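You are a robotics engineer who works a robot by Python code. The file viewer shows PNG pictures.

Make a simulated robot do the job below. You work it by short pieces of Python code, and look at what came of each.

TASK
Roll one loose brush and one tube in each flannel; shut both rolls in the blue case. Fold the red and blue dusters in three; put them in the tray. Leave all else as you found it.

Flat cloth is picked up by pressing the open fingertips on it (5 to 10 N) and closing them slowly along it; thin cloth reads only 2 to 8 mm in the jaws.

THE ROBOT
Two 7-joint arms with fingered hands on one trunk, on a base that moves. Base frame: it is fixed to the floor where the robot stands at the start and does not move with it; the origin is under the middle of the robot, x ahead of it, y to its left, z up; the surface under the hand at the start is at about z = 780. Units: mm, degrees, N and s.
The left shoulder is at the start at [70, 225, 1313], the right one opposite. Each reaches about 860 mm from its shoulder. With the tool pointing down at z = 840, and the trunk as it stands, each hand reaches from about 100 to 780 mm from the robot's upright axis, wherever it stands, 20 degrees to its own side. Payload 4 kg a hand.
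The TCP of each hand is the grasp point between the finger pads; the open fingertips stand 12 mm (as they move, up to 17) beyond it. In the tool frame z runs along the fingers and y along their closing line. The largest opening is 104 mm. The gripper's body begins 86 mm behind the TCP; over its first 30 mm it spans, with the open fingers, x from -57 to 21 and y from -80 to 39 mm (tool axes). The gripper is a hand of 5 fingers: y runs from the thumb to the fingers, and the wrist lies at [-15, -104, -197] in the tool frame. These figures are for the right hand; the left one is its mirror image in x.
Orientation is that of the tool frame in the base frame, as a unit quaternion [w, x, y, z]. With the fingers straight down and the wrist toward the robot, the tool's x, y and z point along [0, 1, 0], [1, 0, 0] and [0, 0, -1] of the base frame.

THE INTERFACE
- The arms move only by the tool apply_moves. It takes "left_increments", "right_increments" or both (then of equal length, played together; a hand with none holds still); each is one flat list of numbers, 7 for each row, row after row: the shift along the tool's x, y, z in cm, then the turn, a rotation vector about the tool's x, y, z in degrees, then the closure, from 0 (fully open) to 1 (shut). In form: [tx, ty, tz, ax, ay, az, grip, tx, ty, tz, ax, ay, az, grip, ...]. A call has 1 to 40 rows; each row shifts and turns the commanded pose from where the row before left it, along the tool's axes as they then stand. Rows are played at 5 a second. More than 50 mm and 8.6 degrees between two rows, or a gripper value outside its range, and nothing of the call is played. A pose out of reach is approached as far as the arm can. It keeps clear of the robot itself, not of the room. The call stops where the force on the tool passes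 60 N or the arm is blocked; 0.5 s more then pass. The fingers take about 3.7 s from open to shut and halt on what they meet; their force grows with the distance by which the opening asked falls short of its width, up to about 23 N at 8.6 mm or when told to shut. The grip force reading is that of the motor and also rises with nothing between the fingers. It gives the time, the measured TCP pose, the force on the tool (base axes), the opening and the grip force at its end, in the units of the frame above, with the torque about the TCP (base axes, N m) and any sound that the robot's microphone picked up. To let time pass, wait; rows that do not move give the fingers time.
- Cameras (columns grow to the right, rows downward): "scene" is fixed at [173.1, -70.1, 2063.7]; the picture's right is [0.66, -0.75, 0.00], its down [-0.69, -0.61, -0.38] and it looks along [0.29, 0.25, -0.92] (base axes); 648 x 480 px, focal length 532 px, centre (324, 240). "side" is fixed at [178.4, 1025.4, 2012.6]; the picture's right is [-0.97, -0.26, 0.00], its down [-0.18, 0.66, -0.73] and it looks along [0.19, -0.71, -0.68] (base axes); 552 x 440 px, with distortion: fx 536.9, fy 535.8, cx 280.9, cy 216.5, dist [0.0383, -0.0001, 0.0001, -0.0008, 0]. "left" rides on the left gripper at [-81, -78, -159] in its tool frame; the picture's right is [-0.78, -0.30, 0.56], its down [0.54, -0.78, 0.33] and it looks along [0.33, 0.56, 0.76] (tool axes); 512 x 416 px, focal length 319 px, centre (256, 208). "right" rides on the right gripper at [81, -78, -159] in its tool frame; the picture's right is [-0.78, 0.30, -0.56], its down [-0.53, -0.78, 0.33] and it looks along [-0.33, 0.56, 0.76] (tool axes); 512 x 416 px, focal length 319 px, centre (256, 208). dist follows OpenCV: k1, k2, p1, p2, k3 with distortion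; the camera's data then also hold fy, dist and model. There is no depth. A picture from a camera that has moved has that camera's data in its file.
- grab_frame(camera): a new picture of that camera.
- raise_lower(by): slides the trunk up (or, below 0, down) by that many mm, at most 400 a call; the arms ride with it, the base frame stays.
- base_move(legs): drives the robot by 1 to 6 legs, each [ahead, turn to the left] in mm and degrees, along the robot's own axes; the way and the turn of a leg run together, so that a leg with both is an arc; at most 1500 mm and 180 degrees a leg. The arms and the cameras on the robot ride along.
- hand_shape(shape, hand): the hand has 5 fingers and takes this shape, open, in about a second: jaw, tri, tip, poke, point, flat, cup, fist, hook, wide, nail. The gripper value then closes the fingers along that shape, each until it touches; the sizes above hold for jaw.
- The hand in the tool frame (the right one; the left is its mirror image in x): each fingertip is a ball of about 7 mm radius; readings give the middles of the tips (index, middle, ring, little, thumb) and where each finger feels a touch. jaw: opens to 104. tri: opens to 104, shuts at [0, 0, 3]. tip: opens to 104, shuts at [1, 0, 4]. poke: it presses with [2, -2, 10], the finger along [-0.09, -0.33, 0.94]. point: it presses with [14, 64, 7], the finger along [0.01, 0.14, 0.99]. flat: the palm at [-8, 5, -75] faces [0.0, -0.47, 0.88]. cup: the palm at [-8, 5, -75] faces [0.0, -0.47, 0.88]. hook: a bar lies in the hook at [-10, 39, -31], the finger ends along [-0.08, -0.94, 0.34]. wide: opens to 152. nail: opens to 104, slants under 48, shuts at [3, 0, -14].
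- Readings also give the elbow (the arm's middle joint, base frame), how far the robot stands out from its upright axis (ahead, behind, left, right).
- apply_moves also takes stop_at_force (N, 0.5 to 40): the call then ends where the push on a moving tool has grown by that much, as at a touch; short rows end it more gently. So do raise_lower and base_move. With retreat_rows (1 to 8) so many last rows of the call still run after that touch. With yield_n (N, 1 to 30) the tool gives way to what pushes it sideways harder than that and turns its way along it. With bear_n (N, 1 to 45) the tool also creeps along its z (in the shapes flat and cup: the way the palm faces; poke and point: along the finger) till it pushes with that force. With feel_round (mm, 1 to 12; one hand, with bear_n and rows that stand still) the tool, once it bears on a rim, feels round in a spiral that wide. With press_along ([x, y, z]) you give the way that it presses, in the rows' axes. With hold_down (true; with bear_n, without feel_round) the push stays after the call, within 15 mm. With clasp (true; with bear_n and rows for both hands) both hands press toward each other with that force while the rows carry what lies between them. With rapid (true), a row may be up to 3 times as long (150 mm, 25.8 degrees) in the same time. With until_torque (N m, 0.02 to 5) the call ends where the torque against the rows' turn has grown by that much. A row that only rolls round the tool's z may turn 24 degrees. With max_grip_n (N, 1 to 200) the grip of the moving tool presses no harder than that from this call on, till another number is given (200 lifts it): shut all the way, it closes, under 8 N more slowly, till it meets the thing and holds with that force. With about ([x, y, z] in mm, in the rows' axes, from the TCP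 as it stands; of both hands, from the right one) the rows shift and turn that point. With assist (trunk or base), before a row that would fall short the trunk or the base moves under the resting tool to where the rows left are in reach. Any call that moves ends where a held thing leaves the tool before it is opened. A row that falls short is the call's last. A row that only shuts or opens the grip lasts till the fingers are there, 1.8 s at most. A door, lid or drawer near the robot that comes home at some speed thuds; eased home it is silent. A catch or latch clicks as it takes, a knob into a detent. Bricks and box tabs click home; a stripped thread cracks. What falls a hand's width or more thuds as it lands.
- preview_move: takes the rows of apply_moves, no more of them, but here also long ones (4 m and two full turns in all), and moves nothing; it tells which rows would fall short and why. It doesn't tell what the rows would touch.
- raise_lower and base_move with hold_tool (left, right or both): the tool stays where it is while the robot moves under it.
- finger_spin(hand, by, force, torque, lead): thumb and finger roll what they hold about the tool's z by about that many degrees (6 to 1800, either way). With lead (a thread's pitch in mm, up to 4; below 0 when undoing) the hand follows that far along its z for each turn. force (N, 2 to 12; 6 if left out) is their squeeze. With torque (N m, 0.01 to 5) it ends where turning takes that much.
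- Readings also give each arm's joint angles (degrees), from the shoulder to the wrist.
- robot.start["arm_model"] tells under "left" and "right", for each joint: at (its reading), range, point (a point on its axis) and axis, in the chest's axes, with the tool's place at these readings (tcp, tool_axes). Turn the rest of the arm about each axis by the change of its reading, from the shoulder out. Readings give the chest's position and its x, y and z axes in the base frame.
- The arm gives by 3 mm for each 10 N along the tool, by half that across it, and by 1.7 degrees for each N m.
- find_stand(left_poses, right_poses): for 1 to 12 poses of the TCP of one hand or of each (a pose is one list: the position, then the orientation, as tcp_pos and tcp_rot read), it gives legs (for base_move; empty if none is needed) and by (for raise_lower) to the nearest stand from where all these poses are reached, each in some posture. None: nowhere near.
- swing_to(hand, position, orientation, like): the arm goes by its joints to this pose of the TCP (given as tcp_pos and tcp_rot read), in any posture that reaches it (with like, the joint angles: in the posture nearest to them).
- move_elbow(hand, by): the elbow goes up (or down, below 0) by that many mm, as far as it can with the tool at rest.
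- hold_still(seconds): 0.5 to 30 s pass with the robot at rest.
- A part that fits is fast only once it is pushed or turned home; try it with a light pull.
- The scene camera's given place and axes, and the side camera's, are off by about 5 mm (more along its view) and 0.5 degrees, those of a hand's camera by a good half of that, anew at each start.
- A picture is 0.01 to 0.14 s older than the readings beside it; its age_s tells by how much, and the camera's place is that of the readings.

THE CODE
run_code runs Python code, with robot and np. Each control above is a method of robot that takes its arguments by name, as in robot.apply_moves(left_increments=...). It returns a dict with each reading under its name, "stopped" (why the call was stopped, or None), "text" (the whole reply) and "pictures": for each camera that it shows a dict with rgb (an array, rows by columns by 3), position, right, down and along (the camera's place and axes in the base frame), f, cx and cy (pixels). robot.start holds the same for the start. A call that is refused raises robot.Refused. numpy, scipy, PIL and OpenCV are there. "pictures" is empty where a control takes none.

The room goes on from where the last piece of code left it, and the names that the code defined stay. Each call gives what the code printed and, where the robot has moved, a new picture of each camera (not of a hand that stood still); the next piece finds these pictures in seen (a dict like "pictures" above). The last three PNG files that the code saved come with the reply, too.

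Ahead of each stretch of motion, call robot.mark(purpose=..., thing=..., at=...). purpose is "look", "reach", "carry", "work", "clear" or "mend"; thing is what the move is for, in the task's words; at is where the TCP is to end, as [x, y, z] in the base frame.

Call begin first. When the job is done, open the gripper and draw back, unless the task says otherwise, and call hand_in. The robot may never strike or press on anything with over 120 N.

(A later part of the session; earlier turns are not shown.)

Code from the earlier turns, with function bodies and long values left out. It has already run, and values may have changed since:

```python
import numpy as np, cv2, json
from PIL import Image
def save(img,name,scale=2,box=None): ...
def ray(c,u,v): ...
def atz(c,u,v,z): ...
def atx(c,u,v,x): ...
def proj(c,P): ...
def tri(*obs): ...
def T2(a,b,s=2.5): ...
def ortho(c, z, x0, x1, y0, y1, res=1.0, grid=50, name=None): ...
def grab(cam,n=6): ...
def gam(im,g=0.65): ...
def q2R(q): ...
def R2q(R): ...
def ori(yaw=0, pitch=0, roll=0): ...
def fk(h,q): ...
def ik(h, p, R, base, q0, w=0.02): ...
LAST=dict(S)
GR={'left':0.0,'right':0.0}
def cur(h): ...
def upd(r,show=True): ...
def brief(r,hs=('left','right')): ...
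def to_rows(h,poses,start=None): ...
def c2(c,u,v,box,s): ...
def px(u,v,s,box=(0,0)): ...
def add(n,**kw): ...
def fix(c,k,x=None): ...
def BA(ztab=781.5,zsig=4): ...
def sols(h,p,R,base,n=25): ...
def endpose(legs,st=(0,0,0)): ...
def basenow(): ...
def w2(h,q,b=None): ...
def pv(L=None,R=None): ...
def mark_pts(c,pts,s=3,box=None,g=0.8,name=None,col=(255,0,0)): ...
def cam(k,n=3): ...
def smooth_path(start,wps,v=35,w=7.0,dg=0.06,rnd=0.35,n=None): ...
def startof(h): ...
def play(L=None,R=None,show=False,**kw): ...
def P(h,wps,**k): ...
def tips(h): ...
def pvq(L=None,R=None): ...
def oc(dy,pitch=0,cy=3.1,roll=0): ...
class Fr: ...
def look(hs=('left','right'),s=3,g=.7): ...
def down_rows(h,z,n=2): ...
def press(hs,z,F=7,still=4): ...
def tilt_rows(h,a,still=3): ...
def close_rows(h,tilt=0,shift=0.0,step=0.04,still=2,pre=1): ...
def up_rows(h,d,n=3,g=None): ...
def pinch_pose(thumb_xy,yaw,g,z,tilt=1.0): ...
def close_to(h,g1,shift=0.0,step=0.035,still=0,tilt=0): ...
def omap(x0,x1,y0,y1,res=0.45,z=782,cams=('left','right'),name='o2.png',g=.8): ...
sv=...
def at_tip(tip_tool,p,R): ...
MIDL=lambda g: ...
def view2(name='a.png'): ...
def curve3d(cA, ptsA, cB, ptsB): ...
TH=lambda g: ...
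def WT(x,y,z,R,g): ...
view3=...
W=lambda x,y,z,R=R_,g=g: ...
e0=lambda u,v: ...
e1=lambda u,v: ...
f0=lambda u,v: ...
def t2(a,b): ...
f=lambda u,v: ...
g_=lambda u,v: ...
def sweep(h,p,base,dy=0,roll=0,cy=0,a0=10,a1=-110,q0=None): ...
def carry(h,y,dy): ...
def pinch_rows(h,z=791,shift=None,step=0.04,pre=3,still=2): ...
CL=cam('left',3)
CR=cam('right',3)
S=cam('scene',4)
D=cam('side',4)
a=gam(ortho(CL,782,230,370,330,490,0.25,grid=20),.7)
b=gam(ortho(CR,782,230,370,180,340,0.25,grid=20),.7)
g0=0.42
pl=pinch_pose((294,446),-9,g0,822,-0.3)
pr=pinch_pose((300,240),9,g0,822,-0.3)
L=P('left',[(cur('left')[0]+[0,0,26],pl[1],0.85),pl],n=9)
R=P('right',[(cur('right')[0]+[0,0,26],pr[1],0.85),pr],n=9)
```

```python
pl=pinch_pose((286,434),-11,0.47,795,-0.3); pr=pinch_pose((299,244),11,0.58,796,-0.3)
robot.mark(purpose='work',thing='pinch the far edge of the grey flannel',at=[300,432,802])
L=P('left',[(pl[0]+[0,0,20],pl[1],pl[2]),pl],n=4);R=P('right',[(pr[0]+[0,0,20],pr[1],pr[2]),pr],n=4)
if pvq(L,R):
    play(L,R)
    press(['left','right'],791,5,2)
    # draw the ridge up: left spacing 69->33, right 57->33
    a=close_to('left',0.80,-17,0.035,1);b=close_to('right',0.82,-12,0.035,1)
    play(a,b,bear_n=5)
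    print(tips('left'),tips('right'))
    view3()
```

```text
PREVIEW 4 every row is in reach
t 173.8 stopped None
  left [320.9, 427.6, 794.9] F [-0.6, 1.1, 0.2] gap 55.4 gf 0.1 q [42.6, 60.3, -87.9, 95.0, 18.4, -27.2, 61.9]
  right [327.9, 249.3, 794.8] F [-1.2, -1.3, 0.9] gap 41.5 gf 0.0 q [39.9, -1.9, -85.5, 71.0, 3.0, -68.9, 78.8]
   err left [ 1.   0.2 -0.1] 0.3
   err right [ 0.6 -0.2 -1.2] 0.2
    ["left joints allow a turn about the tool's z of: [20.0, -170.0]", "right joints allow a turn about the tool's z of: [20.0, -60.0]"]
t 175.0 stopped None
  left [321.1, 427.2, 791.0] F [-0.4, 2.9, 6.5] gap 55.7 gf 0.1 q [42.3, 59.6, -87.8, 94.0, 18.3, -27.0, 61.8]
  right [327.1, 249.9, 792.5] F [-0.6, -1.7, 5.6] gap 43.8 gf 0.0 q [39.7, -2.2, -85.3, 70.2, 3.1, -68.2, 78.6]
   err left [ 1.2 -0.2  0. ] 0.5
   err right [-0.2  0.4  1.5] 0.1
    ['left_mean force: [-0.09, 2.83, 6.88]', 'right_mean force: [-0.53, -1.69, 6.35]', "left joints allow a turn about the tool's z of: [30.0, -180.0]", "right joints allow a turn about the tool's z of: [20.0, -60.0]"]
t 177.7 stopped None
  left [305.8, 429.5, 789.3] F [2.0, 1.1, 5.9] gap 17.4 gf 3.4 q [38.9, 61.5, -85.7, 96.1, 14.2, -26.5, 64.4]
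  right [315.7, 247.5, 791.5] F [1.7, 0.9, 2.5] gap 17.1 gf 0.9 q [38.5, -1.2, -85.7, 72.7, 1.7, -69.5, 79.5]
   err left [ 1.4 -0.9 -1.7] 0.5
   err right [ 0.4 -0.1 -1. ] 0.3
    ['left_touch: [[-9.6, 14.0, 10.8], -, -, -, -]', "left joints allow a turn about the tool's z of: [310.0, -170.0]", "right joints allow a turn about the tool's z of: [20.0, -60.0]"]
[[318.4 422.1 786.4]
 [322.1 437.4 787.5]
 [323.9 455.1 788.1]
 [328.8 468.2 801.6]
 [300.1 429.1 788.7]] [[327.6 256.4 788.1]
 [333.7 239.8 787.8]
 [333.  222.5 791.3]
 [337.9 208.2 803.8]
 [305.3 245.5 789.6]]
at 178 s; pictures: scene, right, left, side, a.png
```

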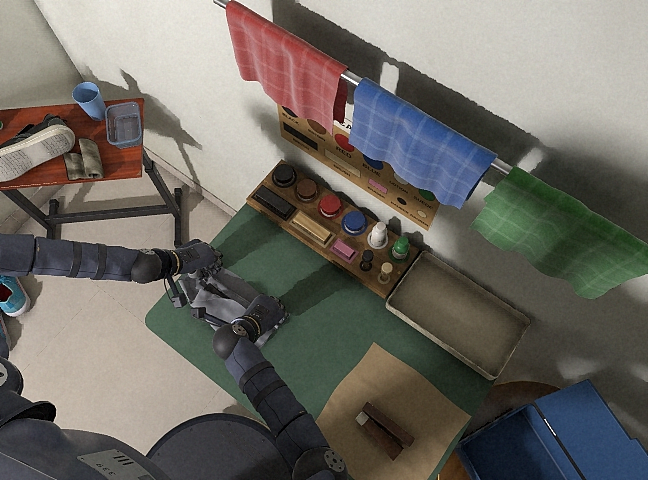

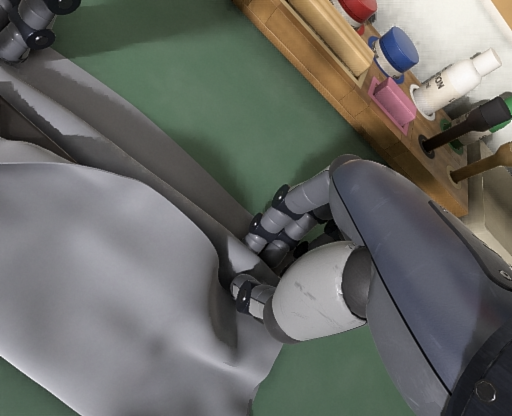

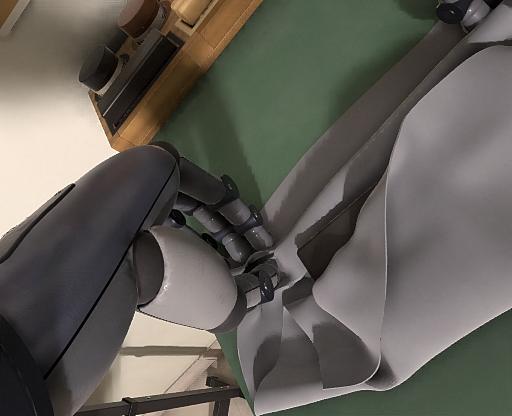

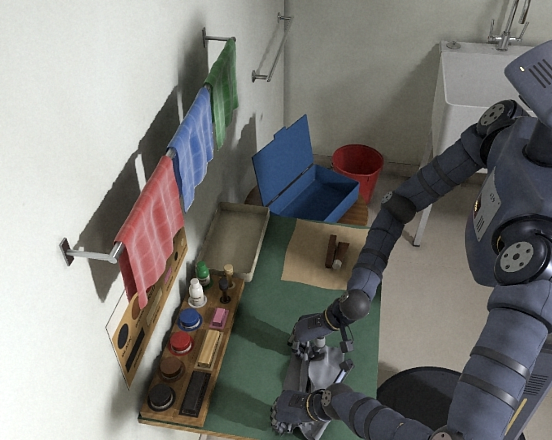

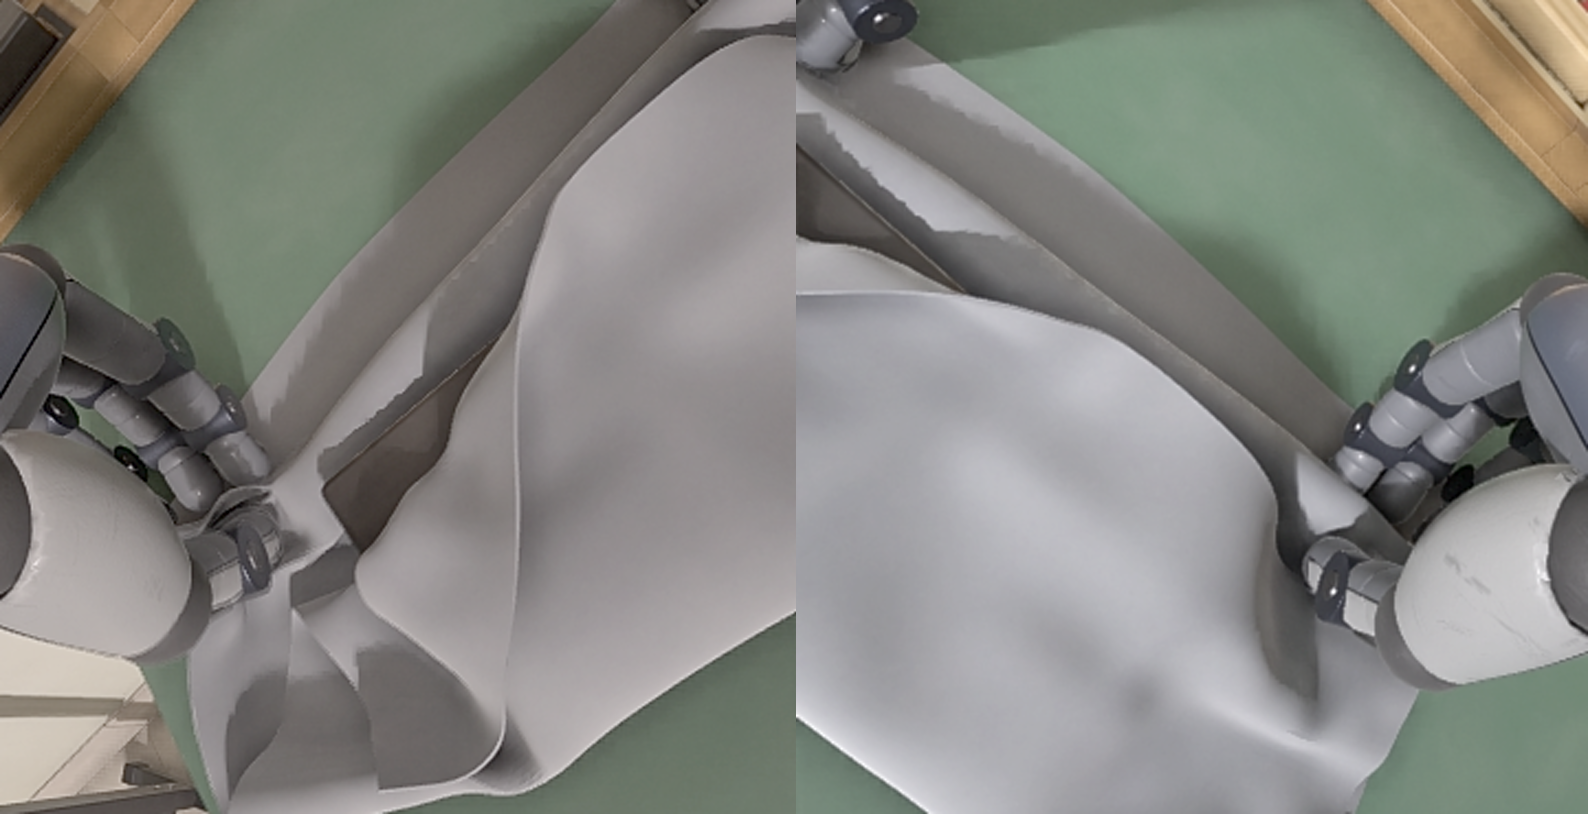

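```python
def seq(h,items):
    p,R=cur(h);return [(p+np.array(d,float),R,g) for d,g in items]
L=seq('left',[((0,0,2),.84),((0,0,4),.9),((0,0,4),.96),((0,0,4),1),((0,0,4),1),((0,0,4),1),((0,0,4),1)])
R=seq('right',[((0,0,2),.86),((0,0,5),.9),((0,0,6),.96),((0,0,6),1),((0,0,6),1),((0,0,6),1),((0,0,6),1)])
r=play(L,R)
if not r['stopped']:
    L=seq('left',[((-1,0,5),1),((-3,0,12),1),((-6,0,18),1),((-8,0,22),1)]);R=seq('right',[((-2,0,5),1),((-5,0,11),1),((-9,0,16),1),((-12,0,19),1)])
    play(L,R)
view3()
```

```text
t 180.1 stopped None
  left [303.8, 430.8, 790.5] F [0.7, 3.0, 1.1] gap 8.7 gf 22.7 q [39.2, 61.9, -86.0, 96.7, 14.8, -27.0, 64.0]
  right [315.5, 247.2, 796.0] F [-1.0, 0.6, -1.5] gap 4.6 gf 22.6 q [38.7, -1.0, -85.4, 73.7, 2.1, -70.5, 79.1]
   err left [-2.   1.3 -2.8] 0.4
   err right [-0.2 -0.3 -1.5] 0.3
    ['left_mean force: [0.88, 2.82, 0.73]', 'right_mean force: [-1.07, 0.74, -1.41]', "left joints allow a turn about the tool's z of: [310.0, -170.0]", "right joints allow a turn about the tool's z of: [20.0, -60.0]"]
t 181.4 stopped None
  left [294.2, 432.0, 809.4] F [-0.5, 1.8, -1.3] gap 5.5 gf 22.9 q [39.5, 65.0, -85.6, 101.5, 15.7, -28.8, 63.6]
  right [303.3, 246.7, 813.6] F [0.3, 0.5, -0.1] gap 3.5 gf 22.7 q [38.7, -0.1, -84.9, 78.7, 2.5, -74.9, 78.5]
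   err left [-1.6  1.2 -3.1] 0.0
   err right [-0.2 -0.5 -1.4] 0.6
    ["left joints allow a turn about the tool's z of: [20.0, -150.0]", "right joints allow a turn about the tool's z of: [20.0, -70.0]"]
at 182 s; pictures: scene, right, left, side, a.png
```

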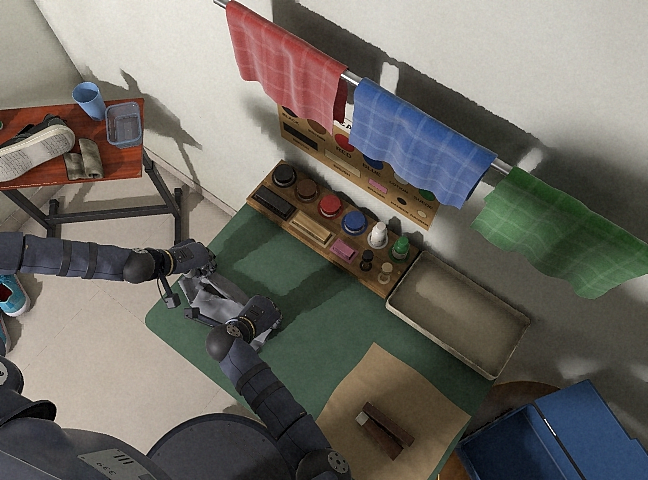

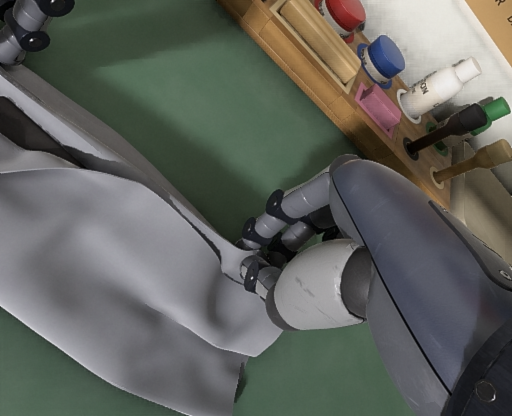

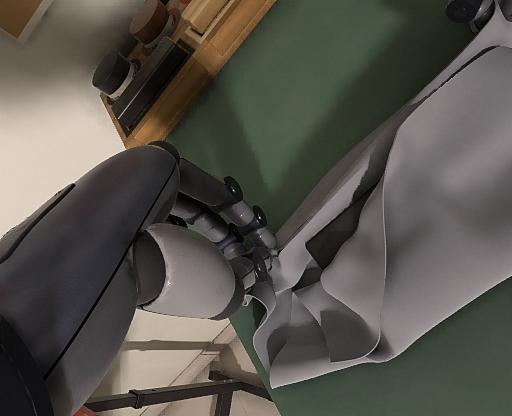

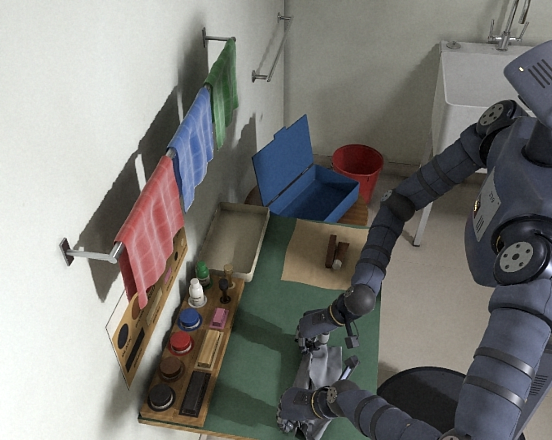

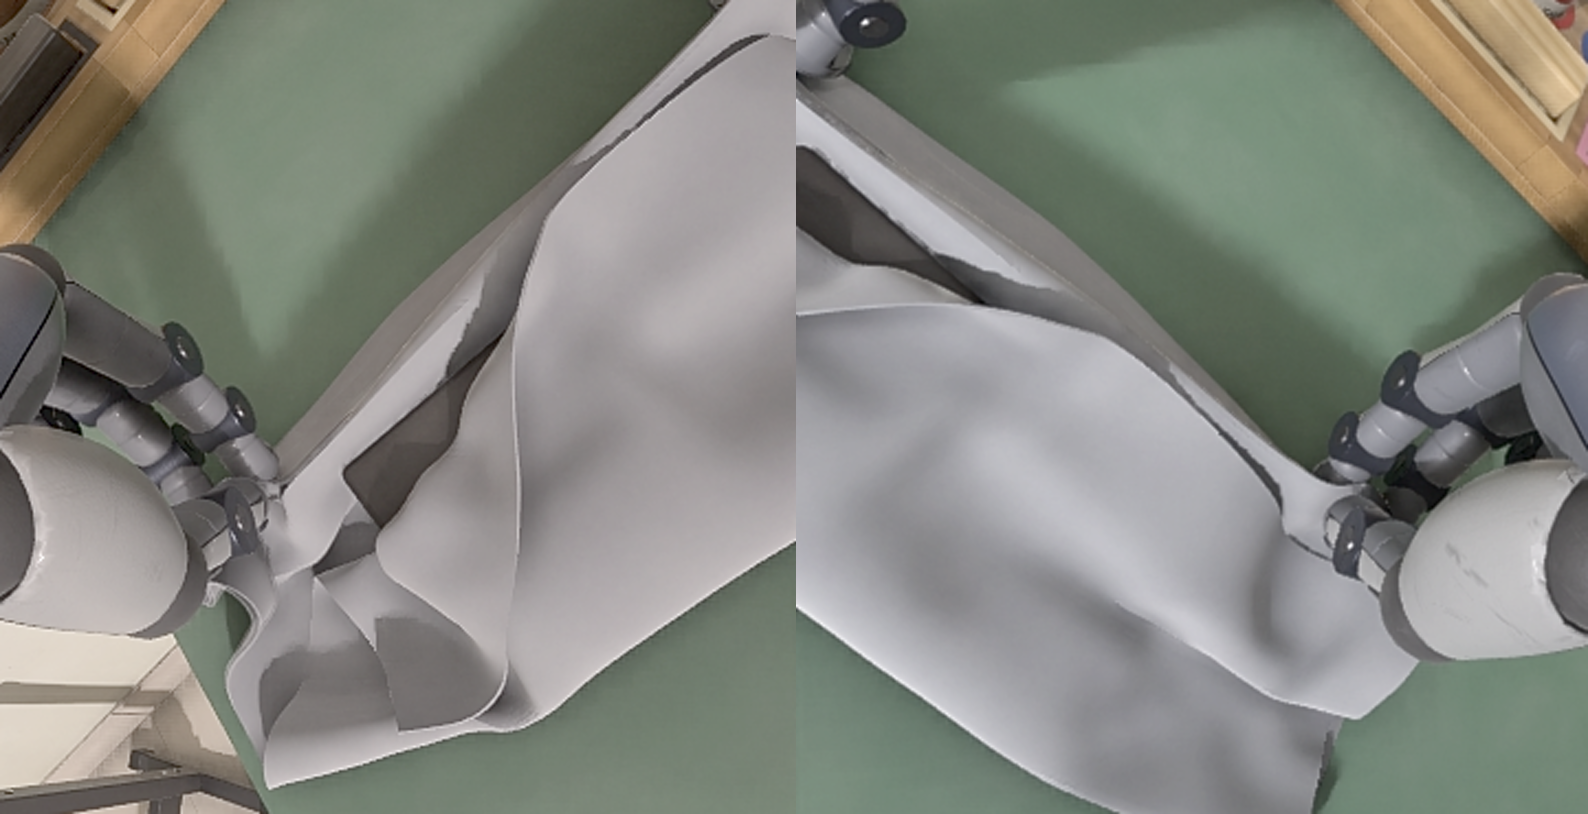

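```python
robot.mark(purpose='work',thing='wrap the grey flannel over the brush and tube',at=[280,434,836])
L=P('left',[((292,433,826),oc(-11,3,0),1),((281,434,838),oc(-11,10,0),1)],v=8,n=6)
R=P('right',[((300,246,830),oc(11,3,0),1),((288,245,841),oc(11,10,0),1)],v=8,n=6)
play(L,R)
view3();sv((260,325,370,440),8,'b.png')
```

```text
t 183.3 stopped None
  left [279.7, 435.0, 835.1] F [0.5, -0.2, -0.9] gap 3.8 gf 23.1 q [25.5, 70.2, -74.4, 108.6, -9.9, -28.0, 80.8]
  right [288.4, 245.2, 839.4] F [-0.2, 2.0, -1.1] gap 3.5 gf 23.2 q [37.7, 1.0, -89.8, 86.3, -8.9, -81.8, 84.6]
   err left [-1.3  1.  -2.9] 0.5
   err right [ 0.4  0.2 -1.6] 0.4
    ["left joints allow a turn about the tool's z of: [300.0, -150.0]", "right joints allow a turn about the tool's z of: [30.0, -80.0]"]
at 184 s; pictures: scene, right, left, side, a.png, b.png
```

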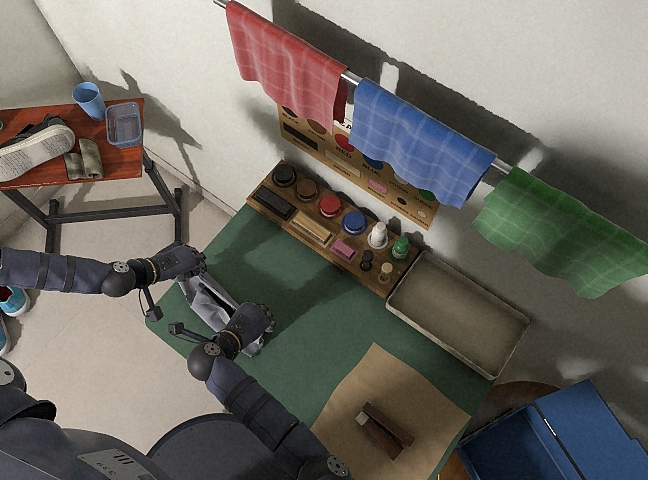

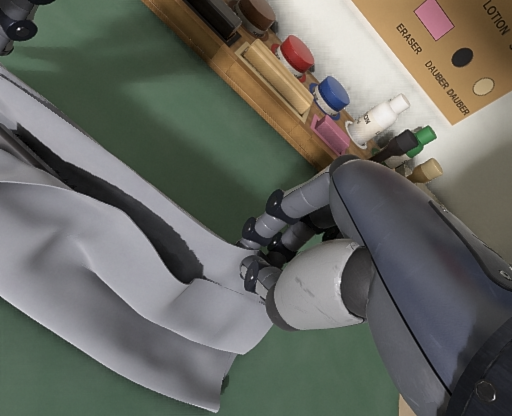

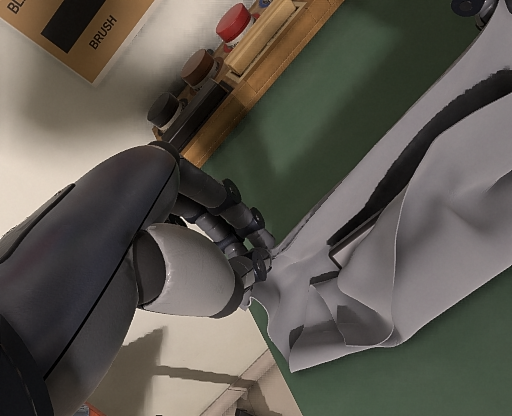

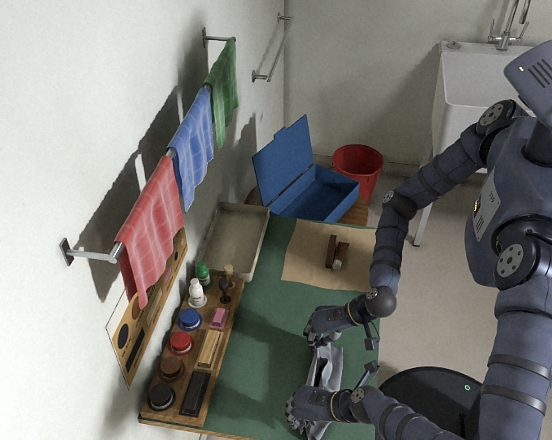

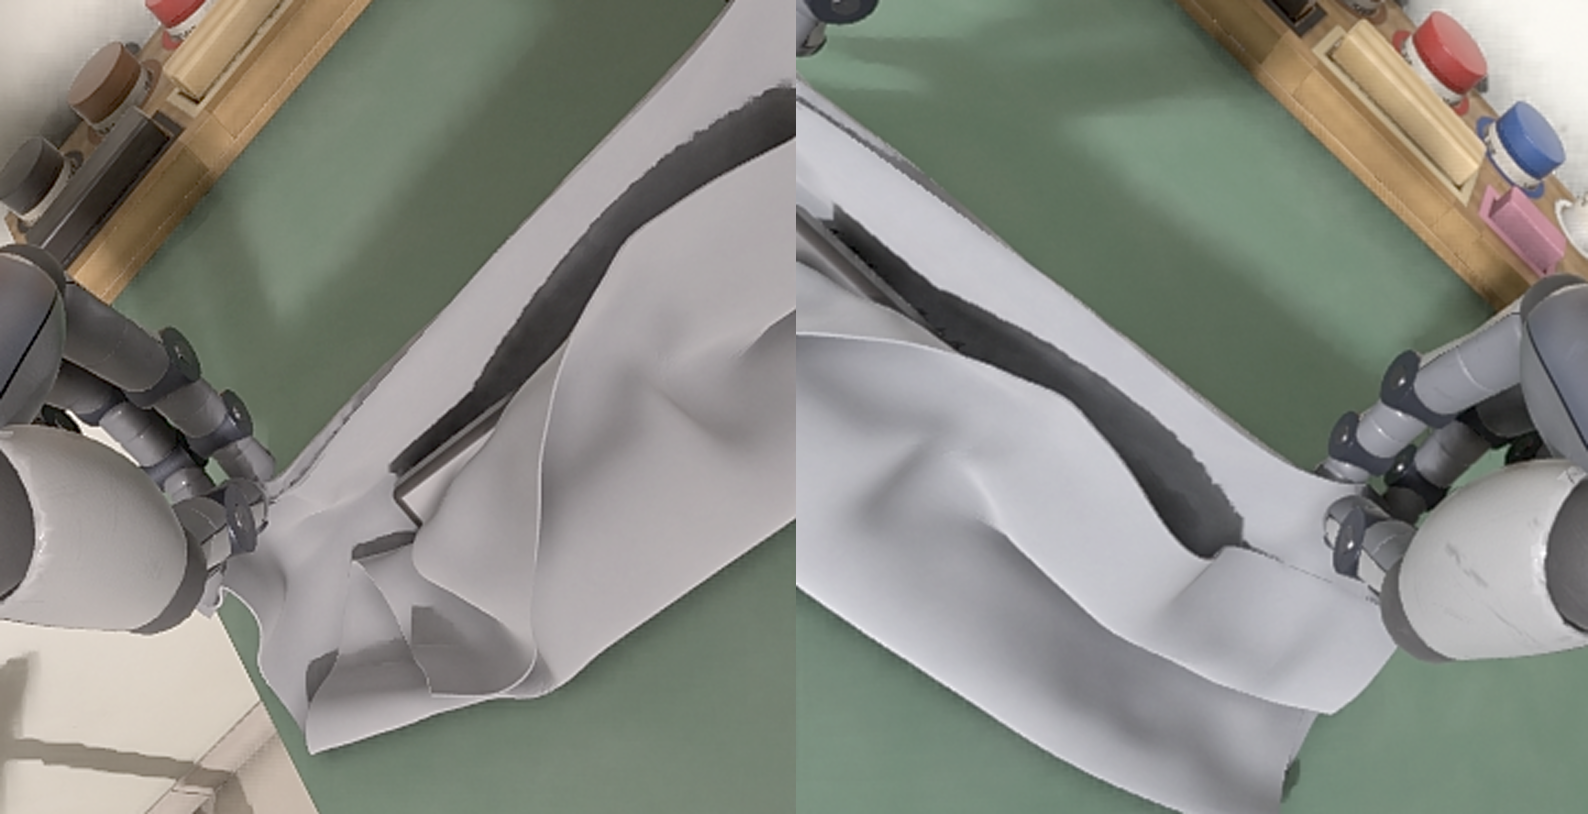

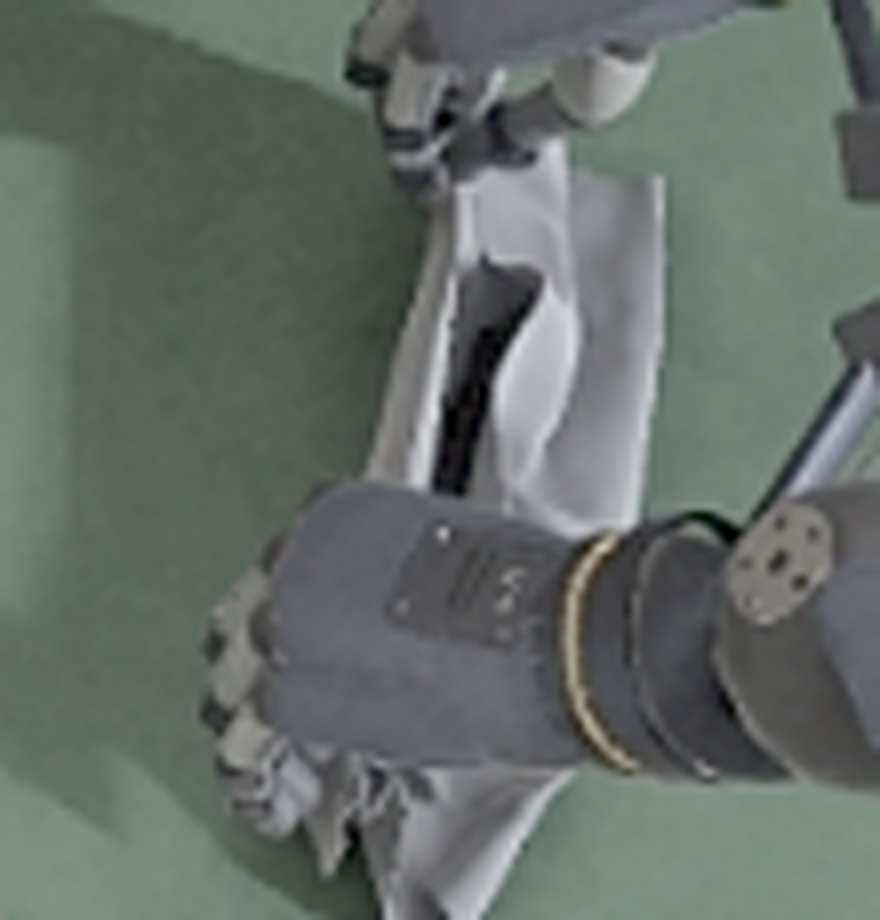

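```python
robot.mark(purpose='work',thing='wrap the grey flannel over the brush and tube',at=[240,436,830])
L=P('left',[((262,436,842),oc(-11,18,0),1),((242,437,833),oc(-11,26,0),1)],v=8,n=7)
R=P('right',[((266,244,843),oc(11,18,0),1),((244,243,833),oc(11,26,0),1)],v=8,n=7)
if pvq(L,R):
    play(L,R)
    view3();sv((260,325,370,440),8,'b.png')
```

```text
PREVIEW 7 every row is in reach
t 185.3 stopped None
  left [240.1, 437.3, 829.8] F [1.2, -1.5, -1.0] gap 3.8 gf 23.2 q [0.0, 69.8, -60.7, 108.3, -63.2, -35.1, 119.7]
  right [243.8, 243.6, 831.4] F [1.1, 4.6, 0.8] gap 3.5 gf 23.0 q [32.3, -0.9, -101.5, 85.4, -30.0, -89.7, 94.5]
   err left [-1.9  0.3 -3.2] 0.5
   err right [-0.2  0.6 -1.6] 0.4
    ["left joints allow a turn about the tool's z of: [40.0, -180.0]", "right joints allow a turn about the tool's z of: [20.0, -120.0]"]
at 187 s; pictures: scene, right, left, side, a.png, b.png
```

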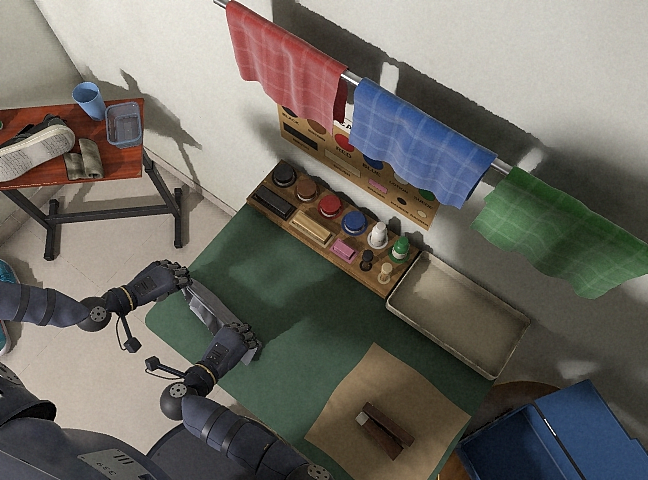

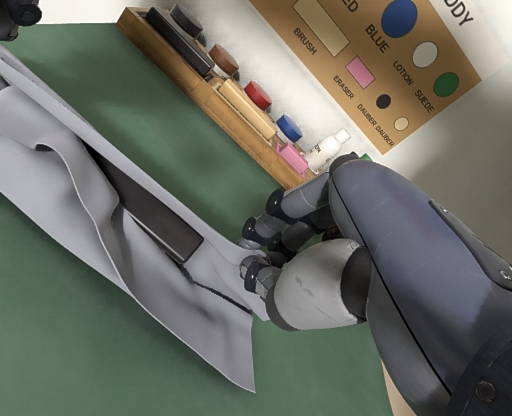

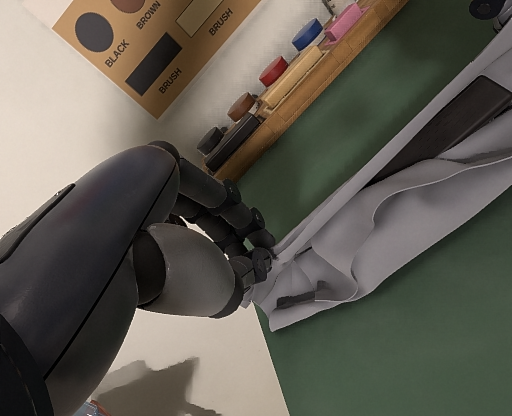

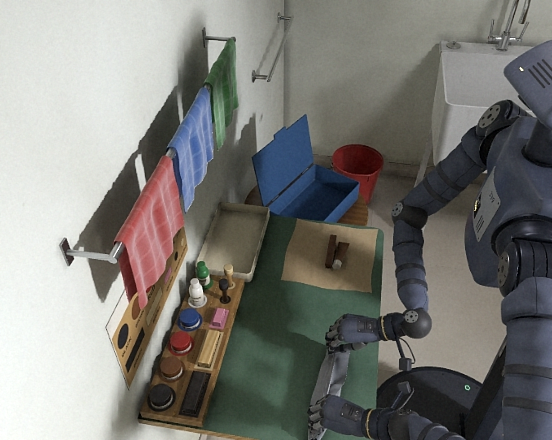

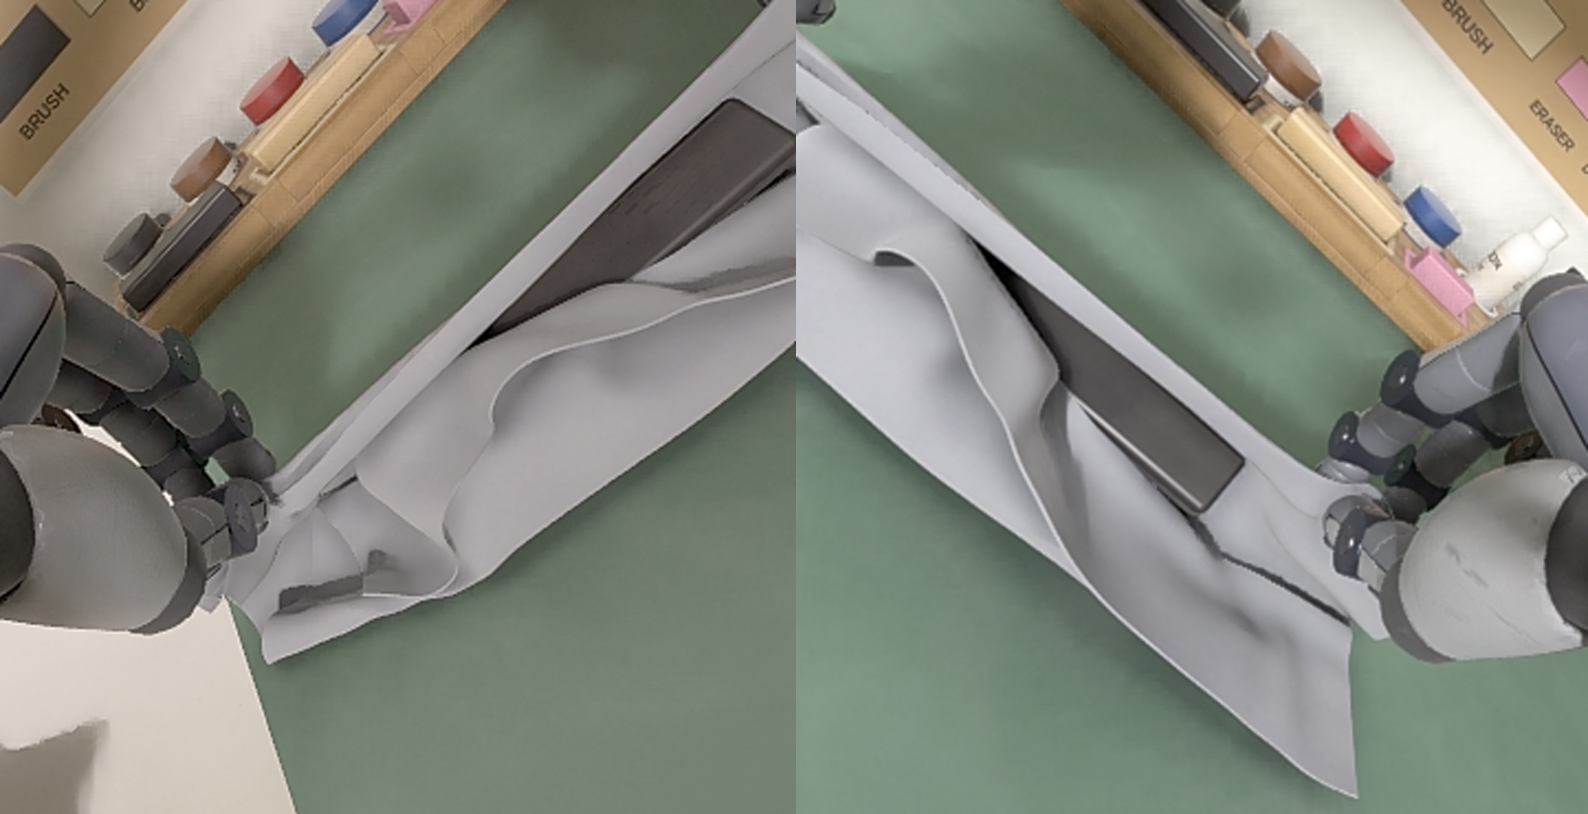

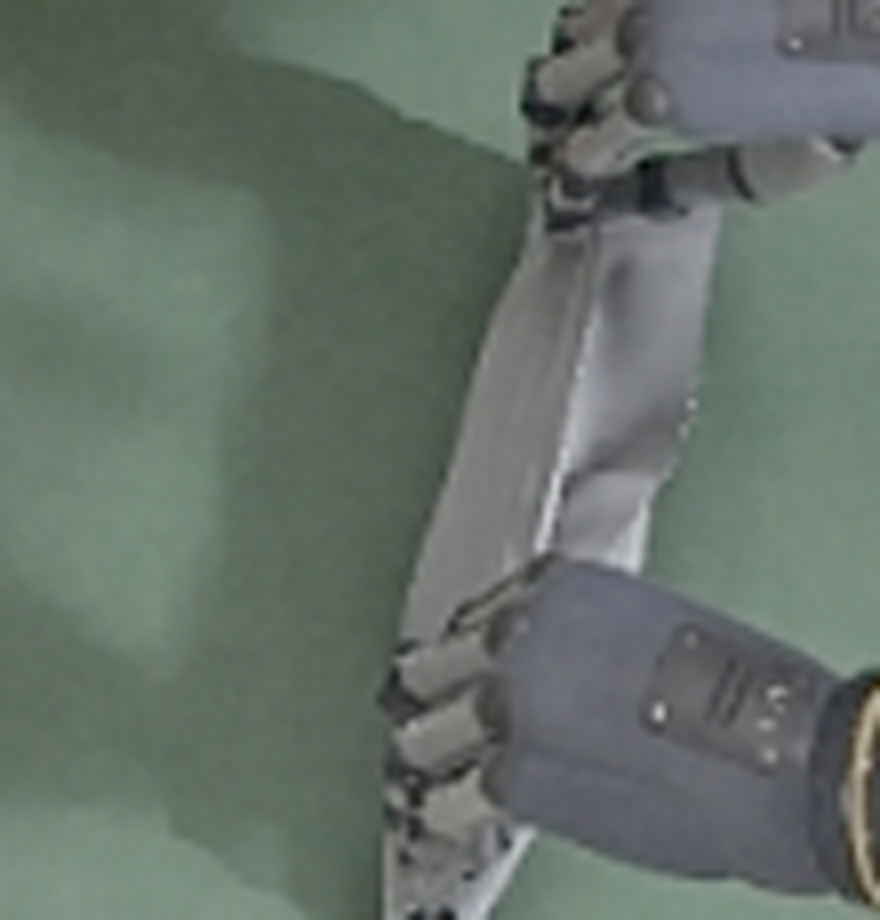

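```python
CL=cam('left',3);CR=cam('right',3);S=cam('scene',4);D=cam('side',4)
save(gam(CL['rgb'],.65),'a.png',5,(230,30,512,350))
save(gam(CR['rgb'],.65),'b.png',5,(0,40,300,400))
a=mark_pts(S,[],8,(160,255,280,375),.7);b=mark_pts(D,[],9.6,(290,340,390,440),.7)
Image.fromarray(np.hstack([a,b])).save('c.png')
print(CL['position'],CR['position'])
```

```text
[ 86.7 375.5 932.8] [ 89.  309.4 935.7]
at 191 s; pictures: a.png, b.png, c.png
```

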